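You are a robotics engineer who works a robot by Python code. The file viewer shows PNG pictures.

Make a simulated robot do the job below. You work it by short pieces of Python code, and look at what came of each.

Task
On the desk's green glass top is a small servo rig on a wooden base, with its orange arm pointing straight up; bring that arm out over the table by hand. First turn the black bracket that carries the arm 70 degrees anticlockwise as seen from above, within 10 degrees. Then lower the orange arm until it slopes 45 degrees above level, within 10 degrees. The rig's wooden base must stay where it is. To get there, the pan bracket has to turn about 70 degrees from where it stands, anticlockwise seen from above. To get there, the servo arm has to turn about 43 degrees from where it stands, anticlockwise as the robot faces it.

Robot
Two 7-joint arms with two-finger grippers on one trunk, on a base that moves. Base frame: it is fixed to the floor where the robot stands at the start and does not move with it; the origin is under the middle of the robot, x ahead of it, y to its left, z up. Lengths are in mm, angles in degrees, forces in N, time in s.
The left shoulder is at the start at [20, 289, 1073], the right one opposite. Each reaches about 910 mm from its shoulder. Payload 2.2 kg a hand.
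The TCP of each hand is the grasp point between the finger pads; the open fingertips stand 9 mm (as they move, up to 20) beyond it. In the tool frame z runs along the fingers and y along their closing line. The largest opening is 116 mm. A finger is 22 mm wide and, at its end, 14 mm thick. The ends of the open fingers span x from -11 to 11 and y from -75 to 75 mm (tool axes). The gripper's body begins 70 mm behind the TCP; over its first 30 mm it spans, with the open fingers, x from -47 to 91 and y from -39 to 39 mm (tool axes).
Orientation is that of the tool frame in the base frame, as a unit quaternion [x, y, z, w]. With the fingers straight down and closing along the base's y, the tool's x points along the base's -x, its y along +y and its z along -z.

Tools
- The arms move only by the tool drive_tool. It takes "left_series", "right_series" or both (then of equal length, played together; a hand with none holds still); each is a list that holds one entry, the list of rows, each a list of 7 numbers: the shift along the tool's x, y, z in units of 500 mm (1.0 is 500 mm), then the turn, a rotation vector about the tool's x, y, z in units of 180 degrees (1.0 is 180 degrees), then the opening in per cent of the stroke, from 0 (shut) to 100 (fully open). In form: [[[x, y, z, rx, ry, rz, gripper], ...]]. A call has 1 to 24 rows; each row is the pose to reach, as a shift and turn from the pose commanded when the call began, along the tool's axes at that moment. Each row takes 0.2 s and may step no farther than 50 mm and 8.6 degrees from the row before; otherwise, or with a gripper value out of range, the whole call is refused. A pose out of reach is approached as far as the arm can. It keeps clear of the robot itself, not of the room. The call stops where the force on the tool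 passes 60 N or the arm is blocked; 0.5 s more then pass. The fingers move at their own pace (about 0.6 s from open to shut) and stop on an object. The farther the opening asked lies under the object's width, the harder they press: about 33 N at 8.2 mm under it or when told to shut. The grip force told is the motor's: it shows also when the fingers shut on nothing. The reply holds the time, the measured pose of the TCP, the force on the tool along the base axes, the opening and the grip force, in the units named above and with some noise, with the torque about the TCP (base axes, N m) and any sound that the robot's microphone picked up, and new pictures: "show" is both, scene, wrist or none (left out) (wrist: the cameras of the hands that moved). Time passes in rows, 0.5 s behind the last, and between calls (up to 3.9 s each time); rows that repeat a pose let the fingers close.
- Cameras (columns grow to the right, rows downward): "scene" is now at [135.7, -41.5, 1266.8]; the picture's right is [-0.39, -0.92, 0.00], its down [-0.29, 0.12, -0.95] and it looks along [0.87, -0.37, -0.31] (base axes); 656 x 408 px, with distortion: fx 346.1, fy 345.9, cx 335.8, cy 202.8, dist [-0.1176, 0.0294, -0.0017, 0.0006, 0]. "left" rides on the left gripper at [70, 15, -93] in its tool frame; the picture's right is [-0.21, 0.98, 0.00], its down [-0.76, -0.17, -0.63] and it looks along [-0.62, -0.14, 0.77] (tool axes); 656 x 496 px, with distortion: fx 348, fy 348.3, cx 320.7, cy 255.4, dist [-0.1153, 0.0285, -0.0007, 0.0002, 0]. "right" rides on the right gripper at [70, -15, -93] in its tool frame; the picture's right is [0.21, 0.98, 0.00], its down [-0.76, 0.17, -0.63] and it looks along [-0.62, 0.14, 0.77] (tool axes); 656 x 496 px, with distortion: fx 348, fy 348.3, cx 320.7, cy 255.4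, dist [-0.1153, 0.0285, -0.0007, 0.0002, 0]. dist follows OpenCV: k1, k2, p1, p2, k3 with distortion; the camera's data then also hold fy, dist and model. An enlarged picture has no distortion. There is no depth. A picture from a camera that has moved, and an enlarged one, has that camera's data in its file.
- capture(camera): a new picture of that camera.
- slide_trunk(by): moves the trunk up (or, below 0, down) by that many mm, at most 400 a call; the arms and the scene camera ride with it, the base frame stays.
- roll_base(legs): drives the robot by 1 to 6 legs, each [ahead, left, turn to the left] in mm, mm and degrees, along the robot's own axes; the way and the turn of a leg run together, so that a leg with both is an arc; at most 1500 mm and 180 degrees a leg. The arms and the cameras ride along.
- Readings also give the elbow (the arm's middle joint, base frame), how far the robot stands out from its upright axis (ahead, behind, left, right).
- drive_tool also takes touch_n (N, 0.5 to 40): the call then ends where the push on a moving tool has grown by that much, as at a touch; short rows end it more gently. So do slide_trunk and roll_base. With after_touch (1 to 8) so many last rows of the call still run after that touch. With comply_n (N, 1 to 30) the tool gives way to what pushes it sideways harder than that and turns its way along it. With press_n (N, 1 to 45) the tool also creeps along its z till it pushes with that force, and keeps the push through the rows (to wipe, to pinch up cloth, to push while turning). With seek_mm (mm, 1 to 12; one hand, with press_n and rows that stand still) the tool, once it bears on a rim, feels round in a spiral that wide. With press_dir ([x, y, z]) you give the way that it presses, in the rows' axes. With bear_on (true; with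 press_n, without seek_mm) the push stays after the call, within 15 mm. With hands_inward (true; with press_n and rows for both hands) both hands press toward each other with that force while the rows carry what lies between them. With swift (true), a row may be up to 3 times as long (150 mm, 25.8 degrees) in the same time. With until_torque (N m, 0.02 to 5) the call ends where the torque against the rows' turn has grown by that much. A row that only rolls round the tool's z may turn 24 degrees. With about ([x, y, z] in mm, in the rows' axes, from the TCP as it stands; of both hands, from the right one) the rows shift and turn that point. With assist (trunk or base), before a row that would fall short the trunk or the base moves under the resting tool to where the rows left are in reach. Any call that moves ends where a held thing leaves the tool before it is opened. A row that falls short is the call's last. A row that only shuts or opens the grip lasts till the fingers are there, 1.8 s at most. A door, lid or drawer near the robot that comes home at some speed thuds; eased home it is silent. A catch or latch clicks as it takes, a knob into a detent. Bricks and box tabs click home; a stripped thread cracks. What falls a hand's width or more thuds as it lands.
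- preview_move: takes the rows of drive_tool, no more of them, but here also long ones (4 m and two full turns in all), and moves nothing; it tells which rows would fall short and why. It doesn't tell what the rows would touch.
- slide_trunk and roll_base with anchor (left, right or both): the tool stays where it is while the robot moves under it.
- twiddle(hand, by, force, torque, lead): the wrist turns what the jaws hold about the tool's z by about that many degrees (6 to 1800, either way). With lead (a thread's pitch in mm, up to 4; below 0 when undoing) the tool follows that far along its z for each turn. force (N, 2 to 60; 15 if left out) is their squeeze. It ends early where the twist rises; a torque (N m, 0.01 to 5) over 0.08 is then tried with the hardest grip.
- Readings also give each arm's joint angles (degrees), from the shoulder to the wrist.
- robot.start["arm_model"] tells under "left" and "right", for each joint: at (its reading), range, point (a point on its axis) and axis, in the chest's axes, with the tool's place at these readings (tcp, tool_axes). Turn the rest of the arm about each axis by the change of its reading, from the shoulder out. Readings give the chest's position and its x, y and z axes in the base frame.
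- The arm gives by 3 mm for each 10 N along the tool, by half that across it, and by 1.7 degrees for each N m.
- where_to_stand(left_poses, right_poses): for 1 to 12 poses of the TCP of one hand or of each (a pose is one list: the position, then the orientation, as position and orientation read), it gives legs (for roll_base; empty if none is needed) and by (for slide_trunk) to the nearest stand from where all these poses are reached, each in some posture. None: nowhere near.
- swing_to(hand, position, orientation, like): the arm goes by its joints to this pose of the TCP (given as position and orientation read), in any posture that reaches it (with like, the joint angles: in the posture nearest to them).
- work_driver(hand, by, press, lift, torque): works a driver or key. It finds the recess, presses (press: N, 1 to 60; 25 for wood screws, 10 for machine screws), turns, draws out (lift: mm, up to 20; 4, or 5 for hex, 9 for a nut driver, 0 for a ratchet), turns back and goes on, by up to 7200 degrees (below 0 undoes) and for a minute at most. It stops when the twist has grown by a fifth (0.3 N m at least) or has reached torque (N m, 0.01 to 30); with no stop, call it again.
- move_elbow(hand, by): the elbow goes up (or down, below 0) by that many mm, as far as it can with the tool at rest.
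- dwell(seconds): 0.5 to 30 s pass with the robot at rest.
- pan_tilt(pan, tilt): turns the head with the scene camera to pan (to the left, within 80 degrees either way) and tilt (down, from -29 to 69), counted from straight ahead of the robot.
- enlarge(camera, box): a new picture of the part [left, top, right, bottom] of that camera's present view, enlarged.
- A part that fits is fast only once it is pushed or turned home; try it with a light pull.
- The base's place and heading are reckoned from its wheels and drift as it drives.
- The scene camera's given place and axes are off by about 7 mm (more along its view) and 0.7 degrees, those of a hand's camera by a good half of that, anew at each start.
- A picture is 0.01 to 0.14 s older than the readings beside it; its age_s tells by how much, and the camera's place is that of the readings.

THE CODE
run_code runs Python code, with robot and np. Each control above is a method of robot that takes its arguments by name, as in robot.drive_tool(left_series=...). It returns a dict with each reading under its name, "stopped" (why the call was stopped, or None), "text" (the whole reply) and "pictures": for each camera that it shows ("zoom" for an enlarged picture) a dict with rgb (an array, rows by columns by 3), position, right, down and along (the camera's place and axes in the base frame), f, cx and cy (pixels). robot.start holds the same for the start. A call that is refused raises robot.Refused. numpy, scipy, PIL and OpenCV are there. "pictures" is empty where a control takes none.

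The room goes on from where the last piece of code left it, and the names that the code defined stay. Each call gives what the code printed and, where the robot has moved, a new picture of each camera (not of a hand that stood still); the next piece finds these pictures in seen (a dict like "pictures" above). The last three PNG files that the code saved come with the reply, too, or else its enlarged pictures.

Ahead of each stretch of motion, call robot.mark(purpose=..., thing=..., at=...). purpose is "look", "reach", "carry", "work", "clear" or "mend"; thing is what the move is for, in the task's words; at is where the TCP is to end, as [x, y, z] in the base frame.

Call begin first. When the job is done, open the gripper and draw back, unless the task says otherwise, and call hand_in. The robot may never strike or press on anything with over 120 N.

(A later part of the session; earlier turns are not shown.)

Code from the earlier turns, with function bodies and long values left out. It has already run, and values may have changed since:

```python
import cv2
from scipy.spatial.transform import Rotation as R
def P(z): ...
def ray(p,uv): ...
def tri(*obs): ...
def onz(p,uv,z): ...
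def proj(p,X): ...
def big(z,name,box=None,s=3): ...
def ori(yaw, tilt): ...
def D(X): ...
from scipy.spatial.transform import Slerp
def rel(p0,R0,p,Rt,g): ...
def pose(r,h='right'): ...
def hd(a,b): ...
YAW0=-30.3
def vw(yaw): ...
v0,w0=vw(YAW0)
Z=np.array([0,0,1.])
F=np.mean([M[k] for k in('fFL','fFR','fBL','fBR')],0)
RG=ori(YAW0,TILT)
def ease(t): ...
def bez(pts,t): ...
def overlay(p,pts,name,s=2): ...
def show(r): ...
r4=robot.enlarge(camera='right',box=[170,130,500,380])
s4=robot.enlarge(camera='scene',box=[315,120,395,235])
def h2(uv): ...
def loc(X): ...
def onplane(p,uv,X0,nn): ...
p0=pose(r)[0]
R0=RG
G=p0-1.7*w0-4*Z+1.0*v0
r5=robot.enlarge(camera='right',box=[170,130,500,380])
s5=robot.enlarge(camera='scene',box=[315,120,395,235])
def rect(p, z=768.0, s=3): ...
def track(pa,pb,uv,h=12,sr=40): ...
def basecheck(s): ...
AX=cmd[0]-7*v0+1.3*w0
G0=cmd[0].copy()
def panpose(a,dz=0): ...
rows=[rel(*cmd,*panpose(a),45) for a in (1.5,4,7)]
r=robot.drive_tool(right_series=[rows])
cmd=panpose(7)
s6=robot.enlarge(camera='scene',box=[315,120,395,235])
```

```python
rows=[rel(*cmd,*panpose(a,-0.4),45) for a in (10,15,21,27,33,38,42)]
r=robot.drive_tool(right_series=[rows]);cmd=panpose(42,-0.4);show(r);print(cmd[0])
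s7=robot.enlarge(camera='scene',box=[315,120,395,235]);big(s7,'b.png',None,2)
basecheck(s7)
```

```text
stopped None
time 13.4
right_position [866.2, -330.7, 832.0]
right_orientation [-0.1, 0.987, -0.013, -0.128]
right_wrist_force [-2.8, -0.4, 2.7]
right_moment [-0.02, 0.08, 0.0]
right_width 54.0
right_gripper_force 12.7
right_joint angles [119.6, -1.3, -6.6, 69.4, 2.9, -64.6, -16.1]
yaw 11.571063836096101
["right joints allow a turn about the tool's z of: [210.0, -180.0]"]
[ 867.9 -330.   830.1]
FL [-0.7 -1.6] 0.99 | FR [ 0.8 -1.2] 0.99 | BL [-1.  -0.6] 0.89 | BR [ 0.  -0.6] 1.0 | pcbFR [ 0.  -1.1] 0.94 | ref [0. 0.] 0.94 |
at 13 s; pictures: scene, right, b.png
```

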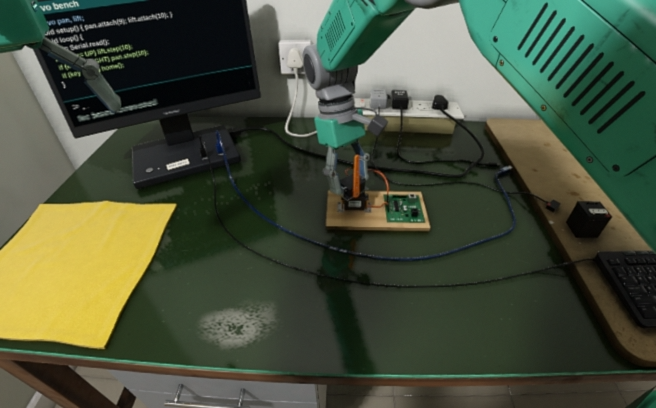

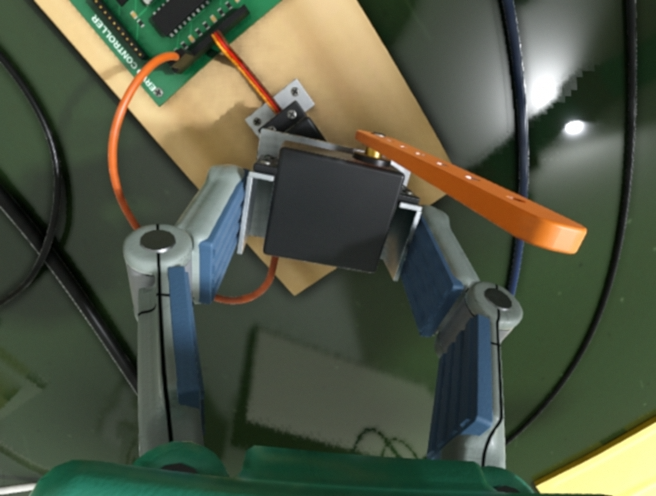

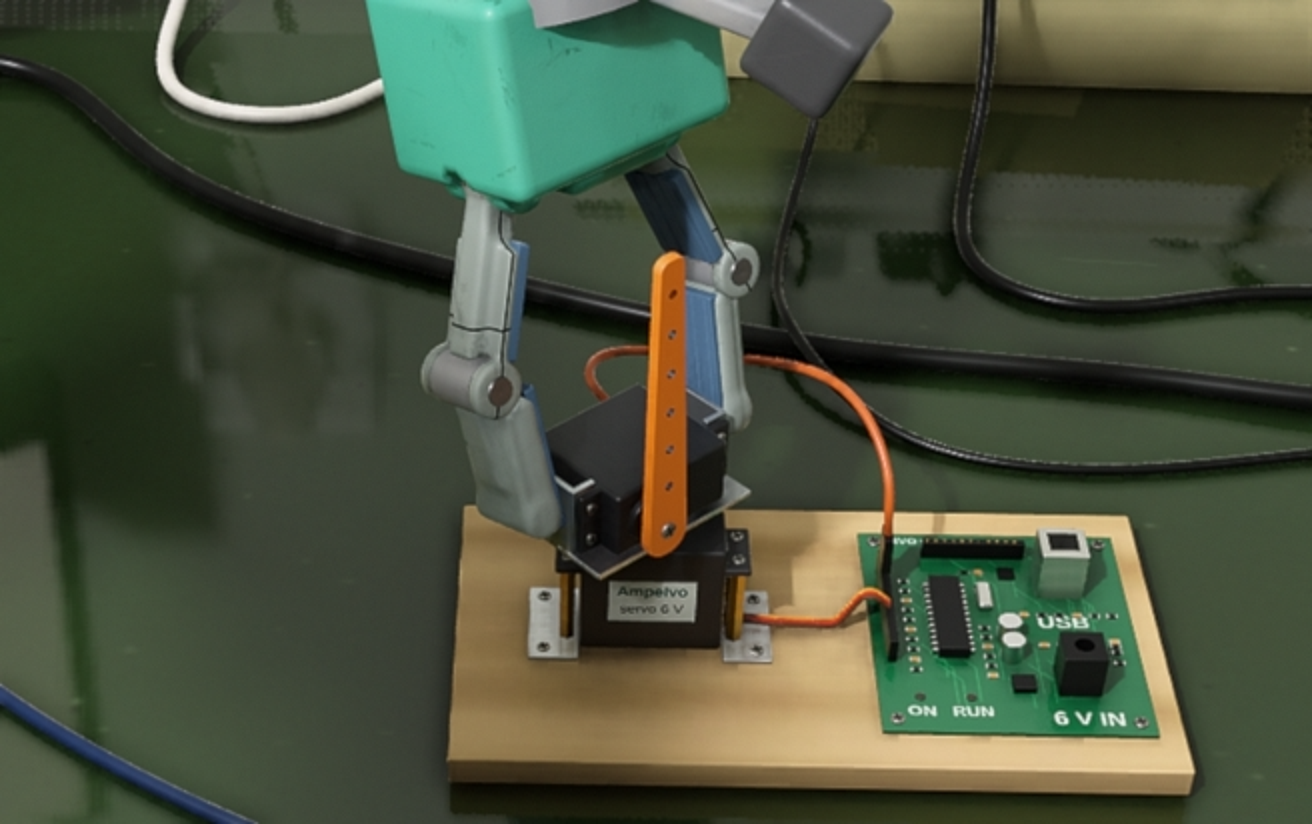

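```python
rows=[rel(*cmd,*panpose(a,-0.4),45) for a in (45,50,56,62,67,70)]
r=robot.drive_tool(right_series=[rows]);cmd=panpose(70,-0.4);show(r);print(cmd[0])
s8=robot.enlarge(camera='scene',box=[315,120,395,235]);big(s8,'b.png',None,2)
r8=robot.enlarge(camera='right',box=[200,60,620,380]);big(r8,'a.png',None,2)
l8=robot.enlarge(camera='left',box=[0,110,110,250]);big(l8,'c.png',None,2)
basecheck(s8)
```

```text
stopped None
time 14.8
right_position [866.7, -325.4, 831.5]
right_orientation [-0.337, 0.933, -0.044, -0.121]
right_wrist_force [1.6, 3.1, 2.9]
right_moment [-0.07, 0.01, -0.02]
right_width 54.0
right_gripper_force 12.1
right_joint angles [121.6, -2.0, -2.8, 73.5, -7.0, -59.5, -35.7]
yaw 39.72357026614392
["right joints allow a turn about the tool's z of: [150.0, -160.0]"]
[ 867.  -326.6  830.1]
FL [-0.7 -2.2] 0.99 | FR [ 0.1 -2.1] 0.99 | BL [-0.9 -1.9] 0.98 | BR [ 0.  -1.2] 0.99 | pcbFR [ 0.1 -2.2] 0.96 | ref [-1.5 -2.6] 0.92 |
at 15 s; pictures: scene, right, b.png, a.png, c.png
```

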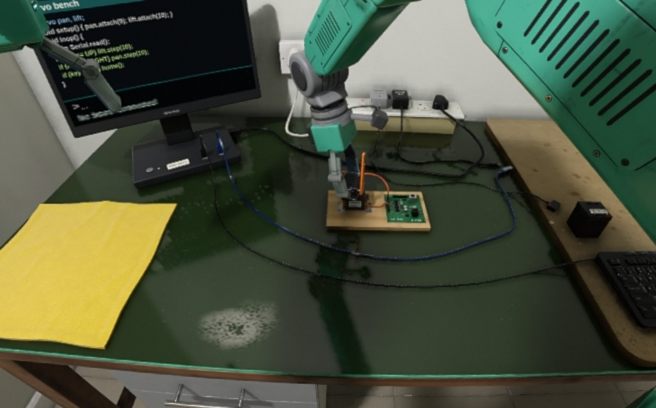

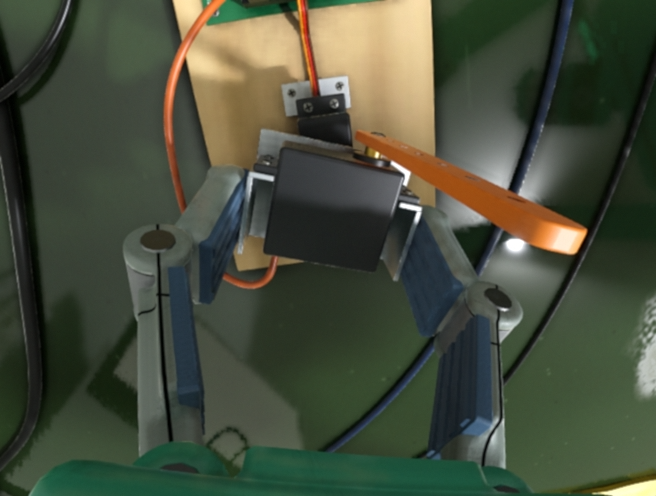

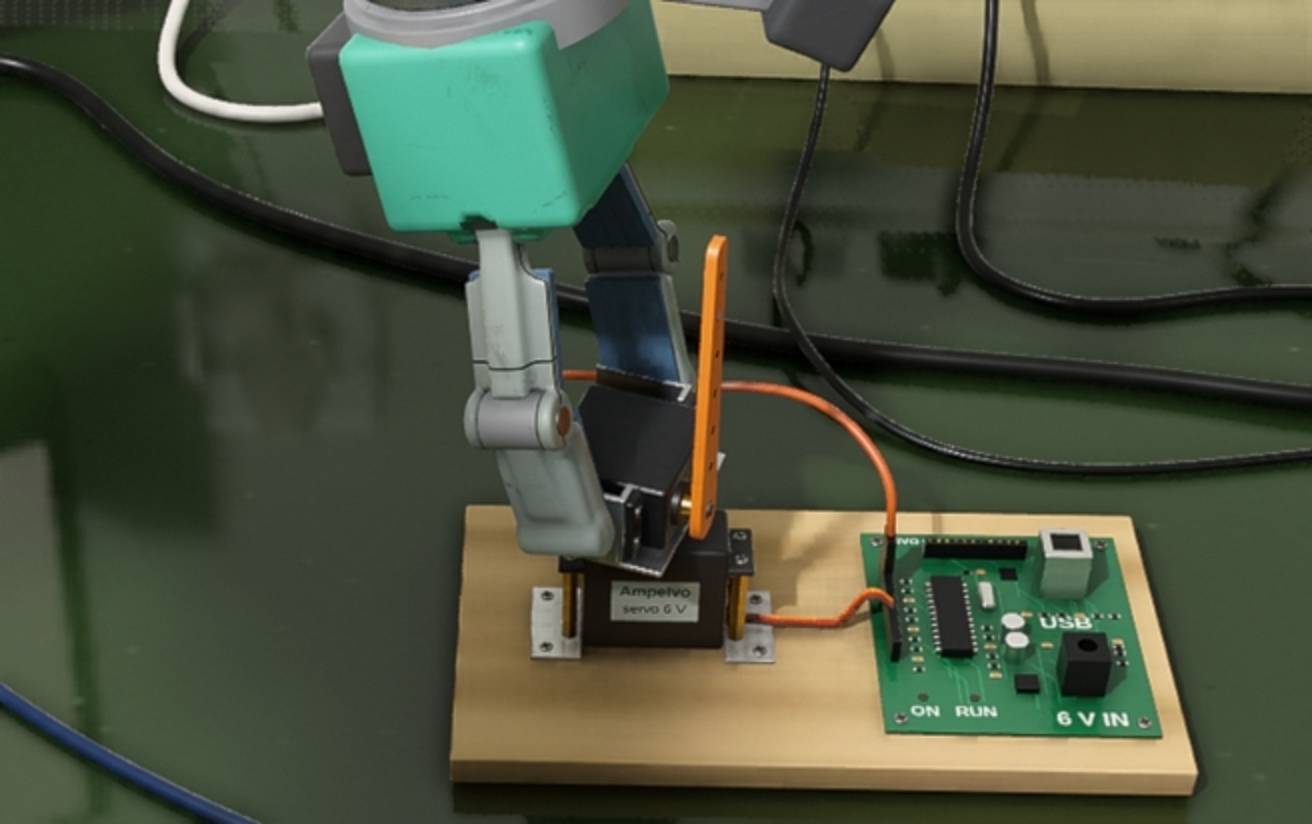

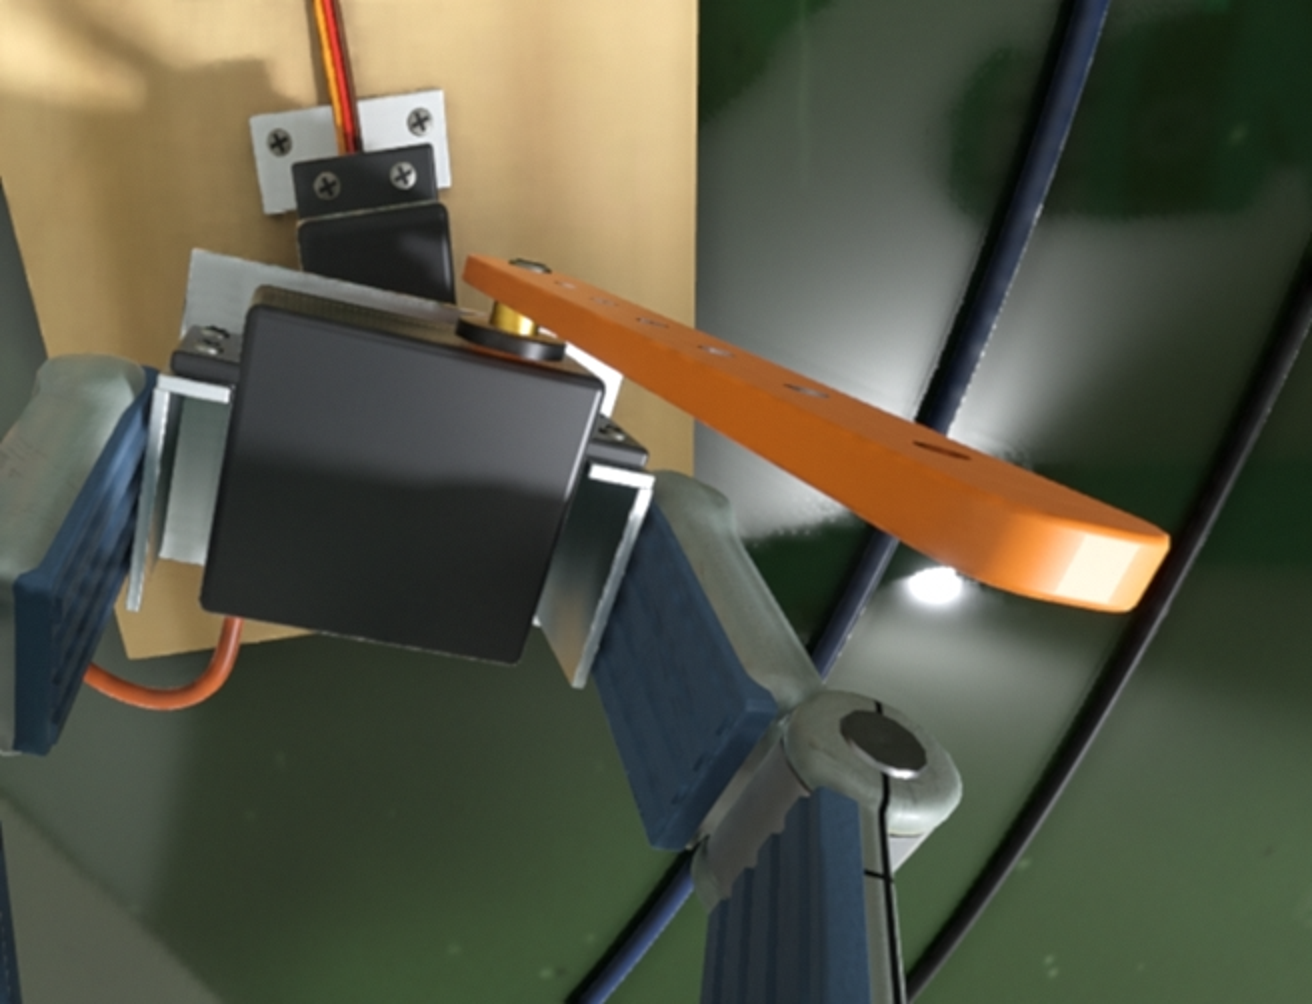

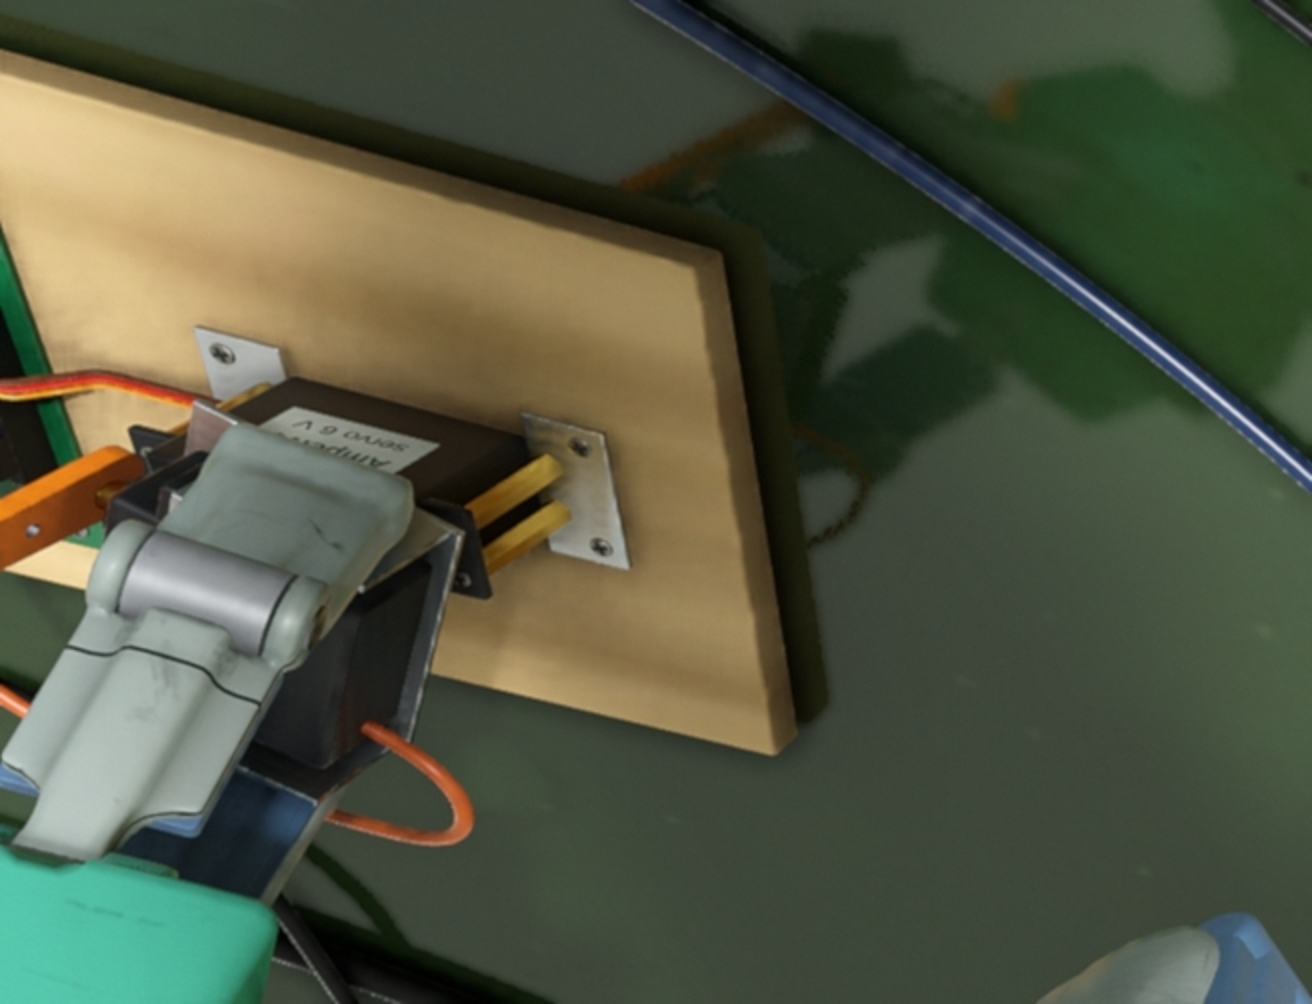

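```python
v1,w1=vw(YAW0+70);TIP=np.array([0,-35.5,10.])
pc=cmd[0]+0.6*Z
HUB=pc+cmd[1].apply(TIP)-27*v1+45.7*w1-0.8*Z;print('hub',HUB, tri((P(s8),h2((709,512))),(P(r8),h2((529,266)))))
RV=ori(YAW0+70,0)
def pushpose(phi,rho=72,gap=0):
    a=np.radians(phi);h=5.3+gap
    T=HUB+(rho*np.sin(a)-h*np.cos(a))*w1+(rho*np.cos(a)+h*np.sin(a))*Z
    return T-RV.apply(TIP),RV
pe=pushpose(2,gap=6)[0];p0,R0=cmd;N=8
sl=Slerp([0,1],R.concatenate([R0,RV]))
rows=[rel(p0,R0,bez([p0,p0+50*Z,pe-14*w1+4*v1,pe],ease(i/N)),sl(ease(i/N)**2),60) for i in range(1,N+1)]
print(robot.preview_move(right_series=[rows+[rel(p0,R0,*pushpose(45),60)]])['text'])
robot.mark(purpose='reach',thing='orange arm',at=[float(a) for a in pe])
r=robot.drive_tool(right_series=[[[0,0,0,0,0,0,60]]+rows]);cmd=(pe,RV);show(r);print(pe)
s9=robot.enlarge(camera='scene',box=[315,120,395,235]);big(s9,'b.png',None,2)
r9=robot.enlarge(camera='right',box=[130,20,480,300]);big(r9,'a.png',None,2)
basecheck(s9)
```

```text
hub [ 837.8 -337.7  820.2] (array([ 830.1, -340.3,  824.2]), [1.8, 1.8])
every row is in reach
stopped None
time 17.9
right_position [820.6, -315.8, 901.5]
right_orientation [-0.341, 0.94, -0.002, 0.0]
right_wrist_force [0.4, -0.2, 0.4]
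right_moment [0.02, 0.03, 0.0]
right_width 67.9
right_gripper_force 0.1
right_joint angles [140.6, 4.0, 0.2, 96.9, -5.0, -43.5, -38.6]
yaw 39.87824279375786
["right joints allow a turn about the tool's z of: [120.0, -170.0]"]
[ 820.7 -317.1  902.6]
FL [-0.7 -1.6] 0.99 | FR [ 0.8 -1.7] 1.0 | BL [-0.9 -1.2] 0.99 | BR [ 1.  -0.8] 0.99 | pcbFR [ 0.8 -1.8] 0.98 | ref [0. 0.] 0.94 |
at 18 s; pictures: scene, right, b.png, a.png
```

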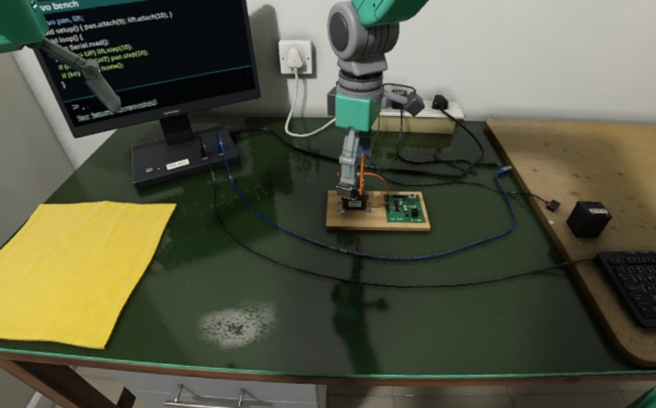

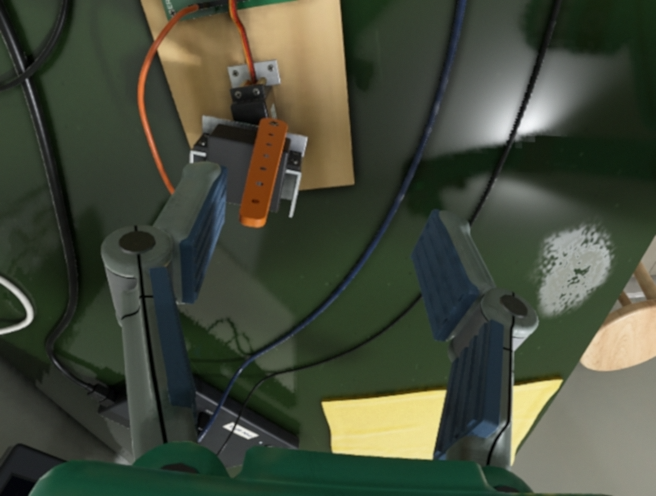

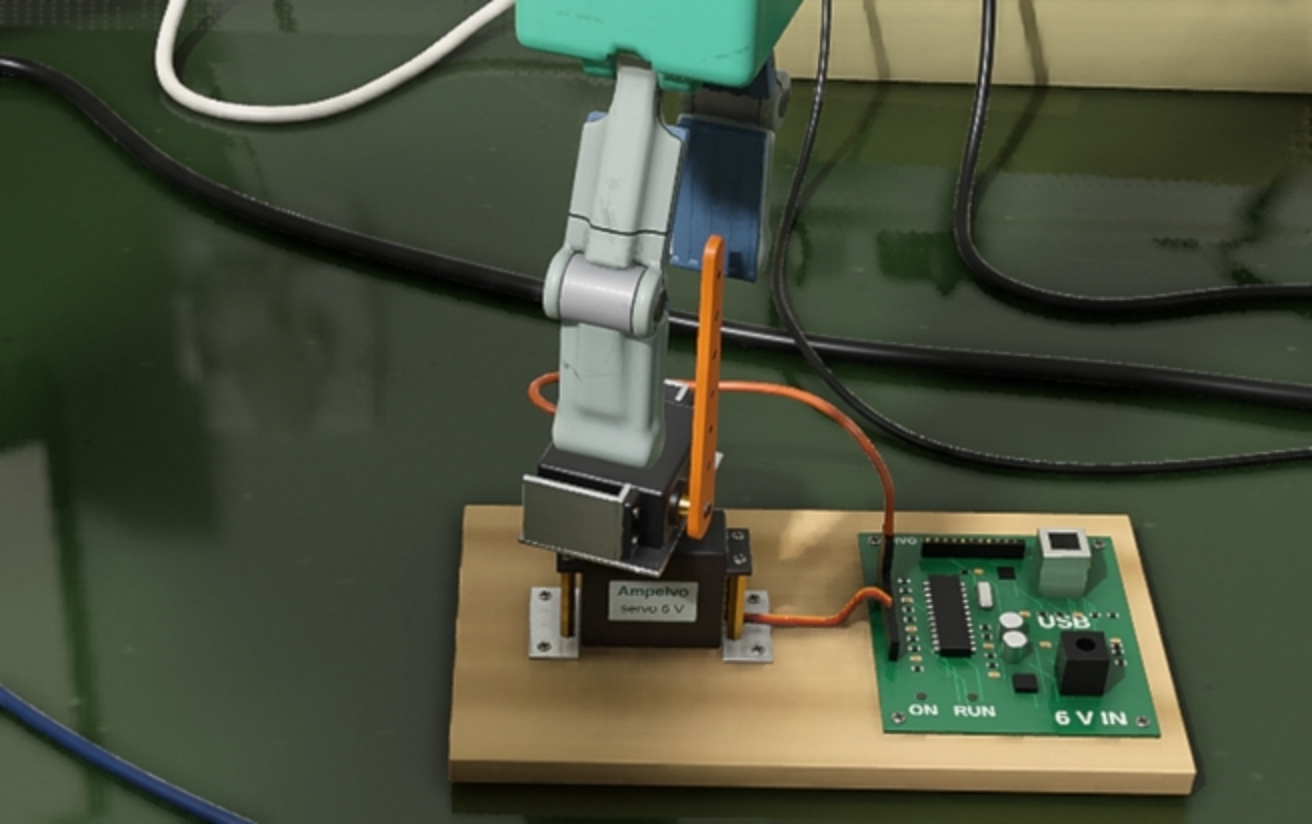

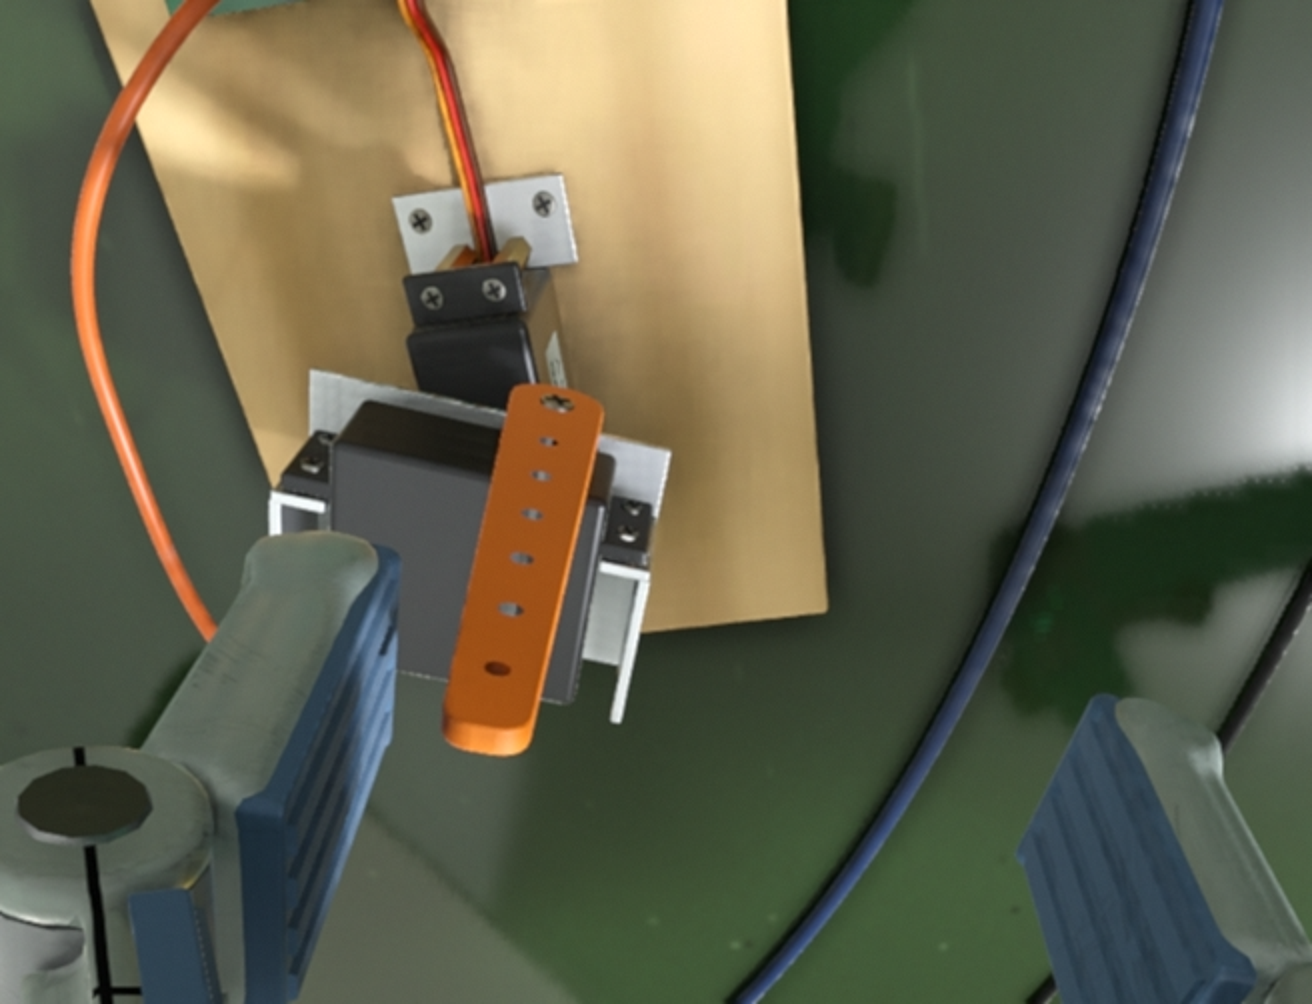

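```python
def loc1(X): return np.array([(X-HUB)@v1,(X-HUB)@w1,X[2]-HUB[2]])
for k,(a,b) in {'Rtip':((754,281),(398,553)),'hub':((707,512),(557,402)),'h6':((718,273),(497,668)),'pFL':((660,573),(671,450)),'pFR':((723,455),(310,370))}.items():
    X,e=tri((P(s9),h2(a)),(P(r9),h2(b)));print(k,loc1(X),e)
print('pan heading',hd(onz(P(r9),h2((310,370)),812),onz(P(r9),h2((671,450)),812)))
rows=[rel(*cmd,*pushpose(a,gap=g),60) for a,g in ((2,3),(2,0),(5,0),(10,0),(15,0),(20,0))]
robot.mark(purpose='work',thing='orange arm',at=[float(a) for a in pushpose(45)[0]])
r=robot.drive_tool(right_series=[rows]);cmd=pushpose(20);show(r);print(cmd[0])
s10=robot.enlarge(camera='scene',box=[315,120,395,235]);big(s10,'b.png',None,2)
r10=robot.enlarge(camera='right',box=[130,20,480,300]);big(r10,'a.png',None,2)
basecheck(s10)
```

```text
Rtip [-13.4  -8.3  69.4] [2.6, 2.6]
hub [-8.   1.2  1.5] [2.7, 2.7]
h6 [-7.1  3.3 77. ] [2.6, 2.6]
pFL [-1.4 19.5 -7.5] [2.6, 2.6]
pFR [ -0.8 -37.7  -9. ] [2.8, 2.8]
pan heading (129.6, 56.7)
stopped None
time 19.5
right_position [802.8, -296.1, 901.9]
right_orientation [-0.341, 0.94, -0.002, 0.0]
right_wrist_force [0.3, -0.1, 0.9]
right_moment [-0.02, -0.02, 0.01]
right_width 67.9
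right_gripper_force 0.1
right_joint angles [142.6, 2.1, 1.5, 101.3, -4.3, -41.1, -36.8]
yaw 39.87824279375786
["right joints allow a turn about the tool's z of: [100.0, -180.0]"]
[ 802.5 -295.3  899.7]
FL [-0.7 -1.6] 1.0 | FR [ 0.8 -1.7] 1.0 | BL [-0.9 -1.2] 0.99 | BR [ 1.  -0.8] 0.99 | pcbFR [ 0.8 -1.8] 0.98 | ref [0. 0.] 0.95 |
at 20 s; pictures: scene, right, b.png, a.png
```

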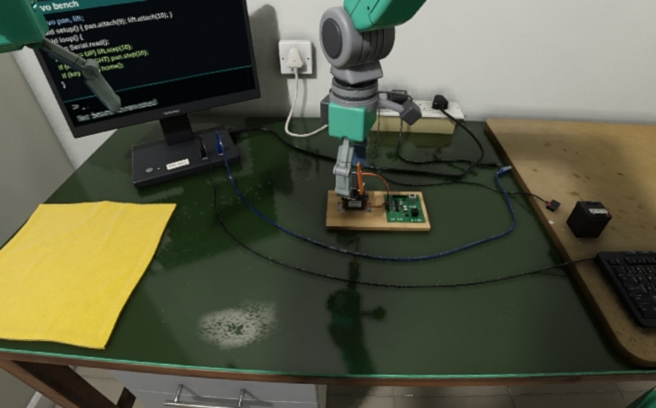

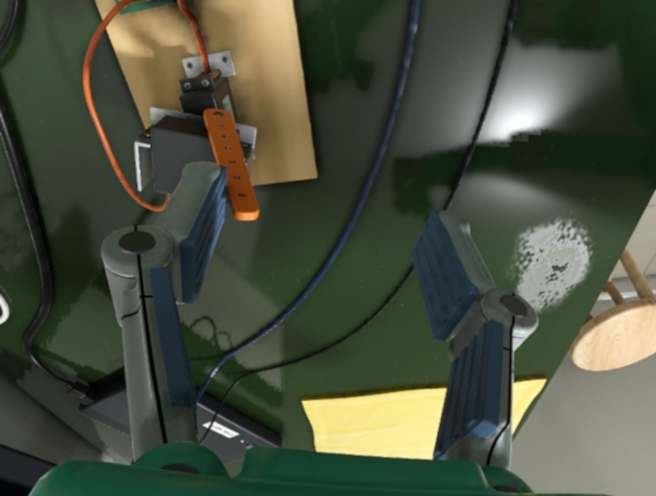

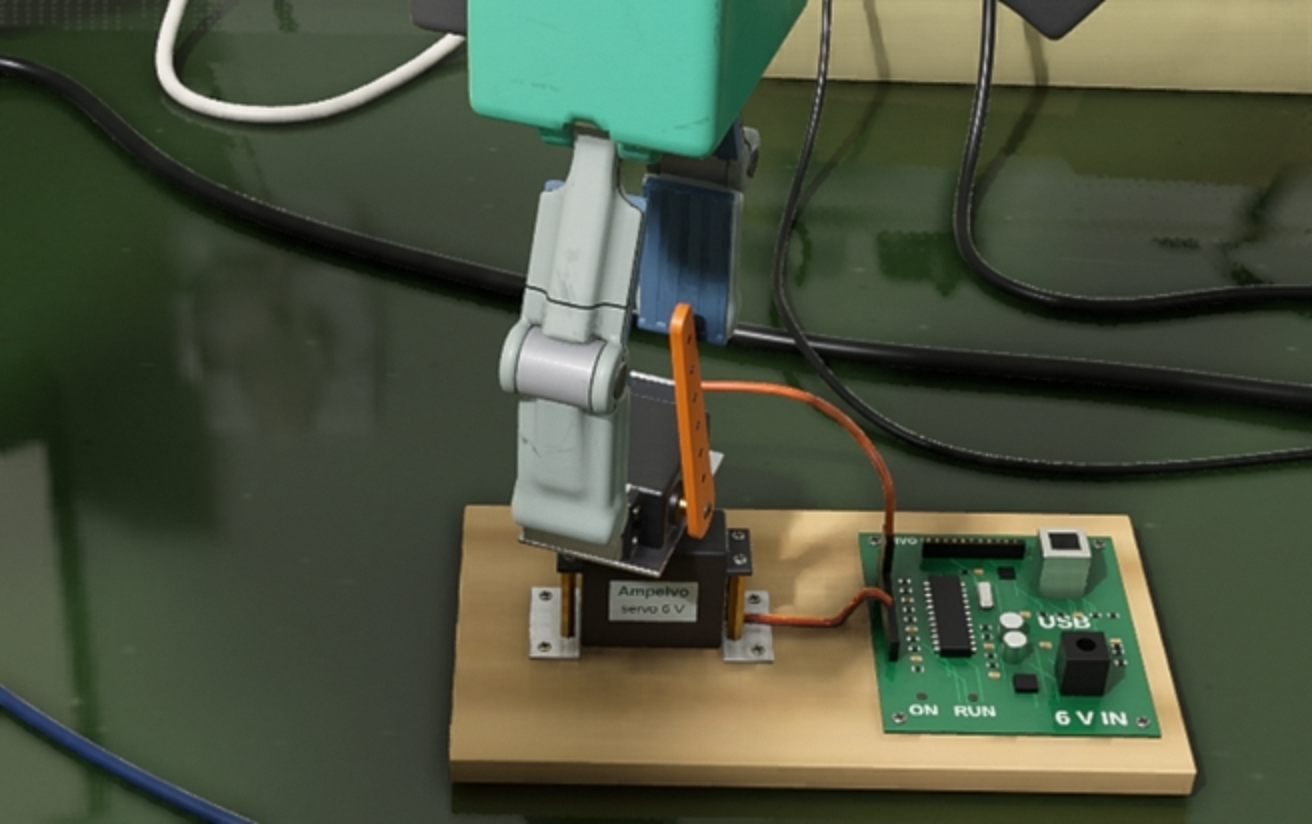

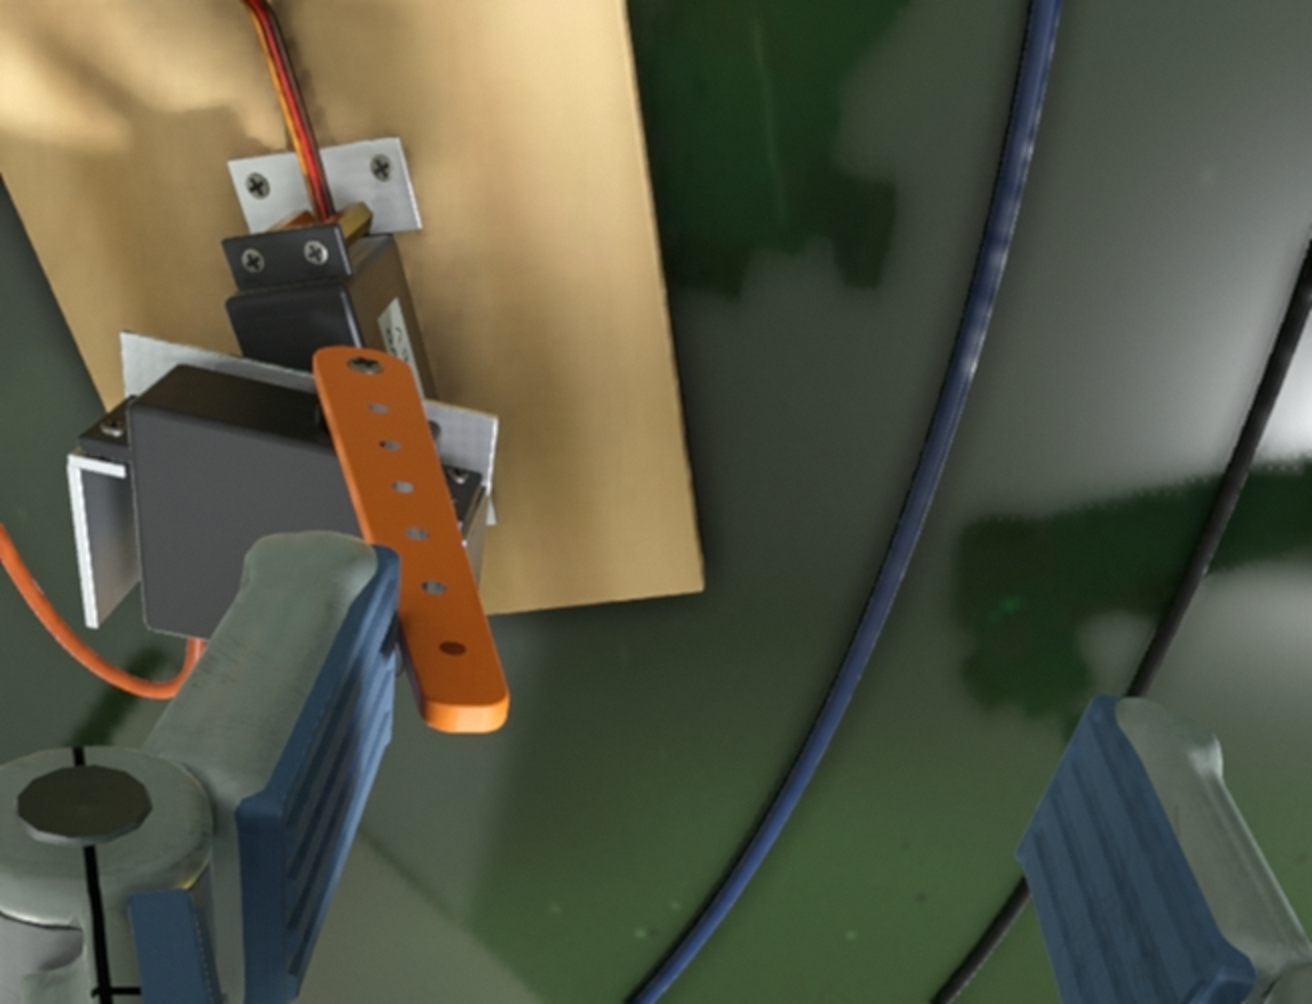

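```python
def armangle(p,hub,h6):
    a=onplane(p,h2(hub),HUB-5*v1,v1);b=onplane(p,h2(h6),HUB-5*v1,v1);d=b-a
    return np.degrees(np.arctan2(d@w1,d[2])),np.linalg.norm(d)
a0=armangle(P(r9),(557,402),(497,668));a1=armangle(P(r10),(365,366),(452,648));print(a0,a1)
print('pan',hd(onz(P(r10),h2((121,332)),812),onz(P(r10),h2((498,417)),812)))
end=45+float(np.clip(20-a1[0],-3,3));print(end)
rows=[rel(*cmd,*pushpose(20+(end-20)*t),60) for t in (.1,.28,.5,.72,.9,1)]
r=robot.drive_tool(right_series=[rows]);cmd=pushpose(end);show(r);print(cmd[0])
s11=robot.enlarge(camera='scene',box=[315,120,395,235]);big(s11,'b.png',None,2)
r11=robot.enlarge(camera='right',box=[70,50,360,280]);big(r11,'a.png',None,2)
basecheck(s11)
```

```text
(np.float64(1.9220043172397883), np.float64(83.98839067472068)) (np.float64(19.389384347062965), np.float64(84.01221720852851))
pan (129.5, 56.6)
45.610615652937035
stopped None
time 21.2
right_position [785.5, -272.4, 885.7]
right_orientation [-0.341, 0.94, -0.003, 0.0]
right_wrist_force [-0.4, 0.2, -0.2]
right_moment [-0.02, -0.02, 0.01]
right_width 67.9
right_gripper_force 0.6
right_joint angles [142.7, -0.1, 3.1, 105.2, -3.3, -37.4, -34.7]
yaw 39.87842649520027
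["right joints allow a turn about the tool's z of: [90.0, -180.0]"]
[ 784.6 -273.7  884.4]
FL [-0.7 -1.6] 0.99 | FR [ 0.8 -1.7] 1.0 | BL [18.8  5.1] 0.75 | BR [ 1.  -0.8] 0.99 | pcbFR [ 0.8 -1.8] 0.98 | ref [0. 0.] 0.93 |
at 21 s; pictures: scene, right, b.png, a.png
```

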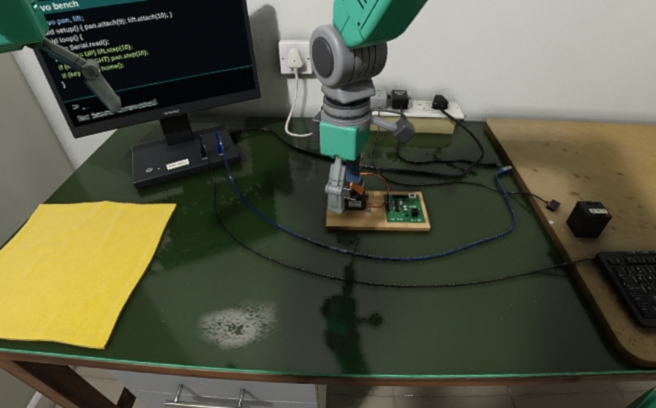

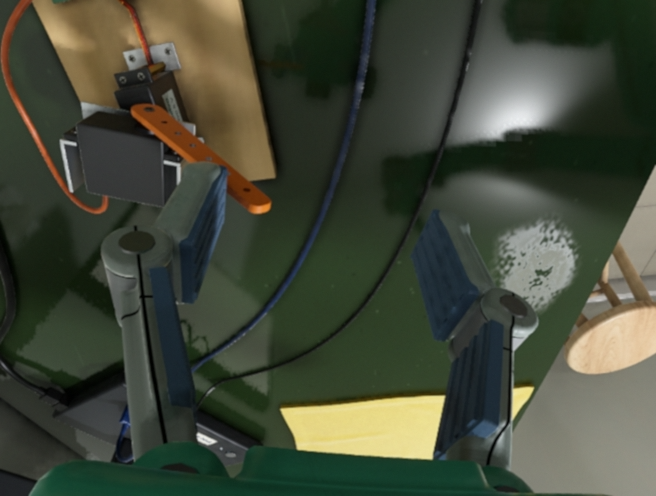

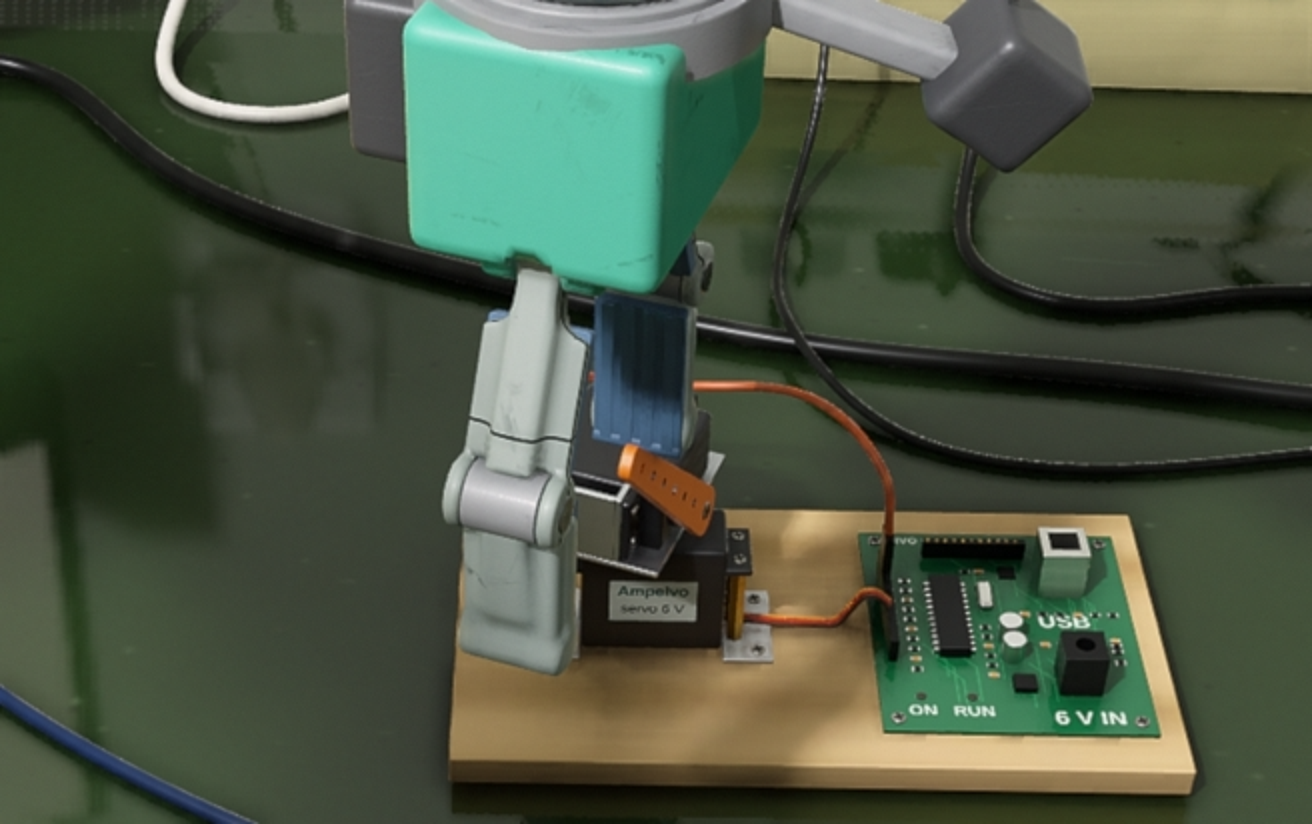

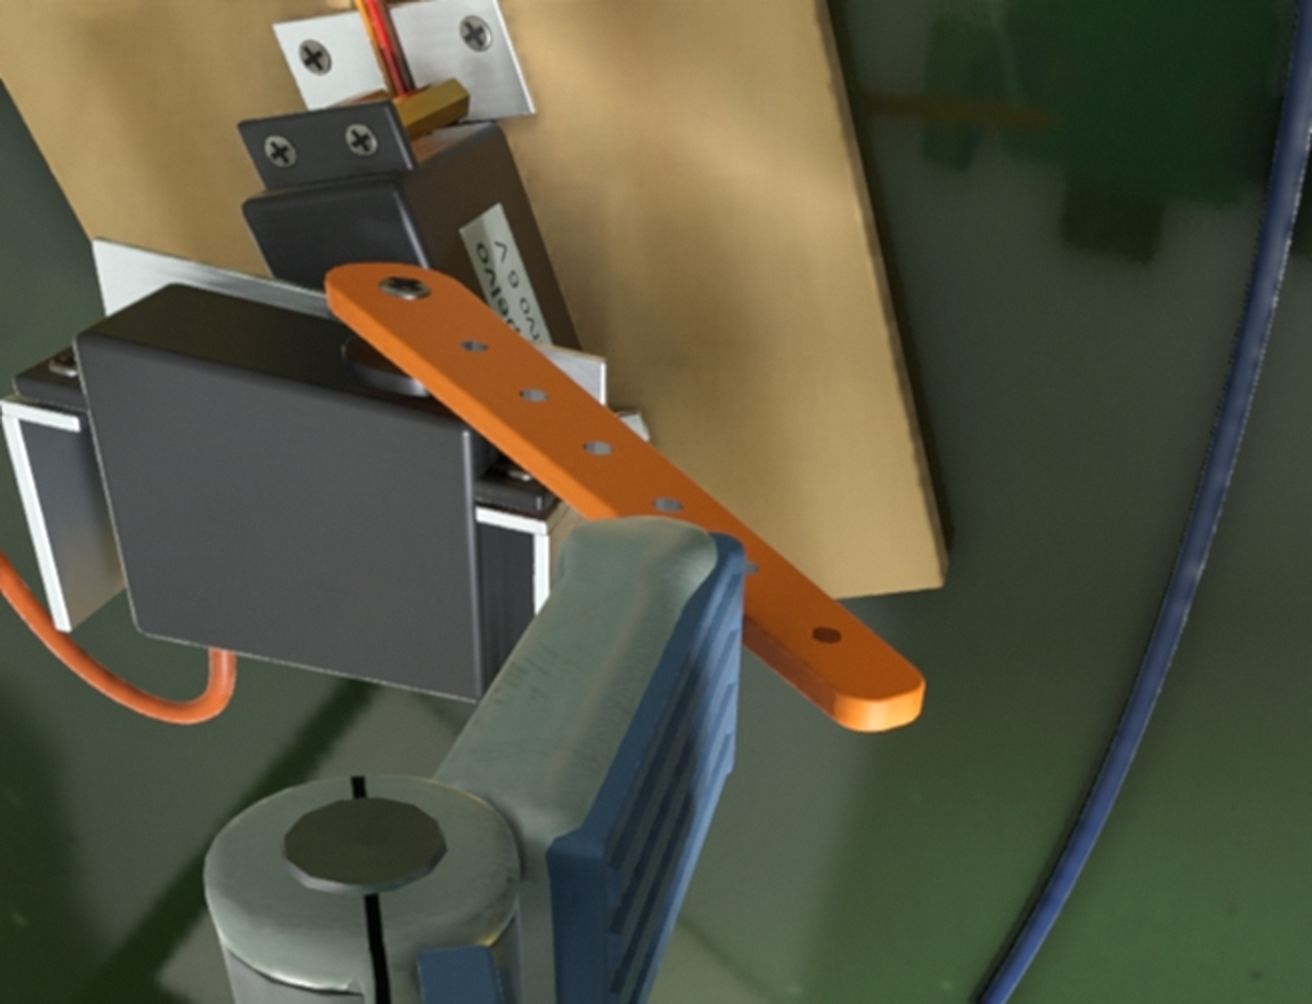

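```python
a2=armangle(P(r11),(405,288),(826,635));print(a2)
pn=hd(onz(P(r11),h2((93,238)),812),onz(P(r11),h2((606,358)),812));print('pan',pn)
if abs(a2[0]-45)<4 and abs(pn[0]-129.7)<4:
    p0,R0=cmd;pe=p0+[-70,-60,130];N=8
    rows=[rel(p0,R0,bez([p0,p0+75*Z-15*w1,pe],ease(i/N)),R0,60 if i<3 else min(100,60+14*(i-2))) for i in range(1,N+1)]
    print(robot.preview_move(right_series=[rows])['text'])
    robot.mark(purpose='clear',thing='orange arm',at=[float(a) for a in pe])
    r=robot.drive_tool(right_series=[rows]);cmd=(pe,R0);show(r)
    s12=robot.enlarge(camera='scene',box=[315,120,395,235]);big(s12,'b.png',None,2);basecheck(s12)
    pr=robot.capture(camera='right')['pictures']['right'];u,v=proj(pr,HUB+10*w1+15*Z)[0]
    r12=robot.enlarge(camera='right',box=[int(u-100),int(v-80),int(u+100),int(v+80)]);big(r12,'a.png',None,2)
    l12=robot.enlarge(camera='left',box=[0,110,110,250]);big(l12,'c.png',None,2)
```

```text
(np.float64(44.567020325587094), np.float64(86.89499961236709))
pan (128.7, 56.5)
every row is in reach
stopped None
time 23.1
right_position [712.3, -334.2, 1014.7]
right_orientation [-0.34, 0.94, 0.001, 0.002]
right_wrist_force [1.1, 1.1, 0.2]
right_moment [-0.03, 0.0, -0.01]
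right_width 114.4
right_gripper_force 0.0
right_joint angles [165.2, 6.3, -2.4, 114.4, -7.0, -50.3, -39.4]
yaw 39.77039647559096
["right joints allow a turn about the tool's z of: [110.0, -180.0]"]
FL [-0.7 -1.1] 0.99 | FR [ 0.8 -1.2] 1.0 | BL [-1.  -0.6] 0.99 | BR [ 1.  -0.8] 0.99 | pcbFR [ 0.8 -1.2] 0.98 | ref [-3.2 -2.1] 0.94 |
at 23 s; pictures: scene, right, b.png, a.png, c.png
```

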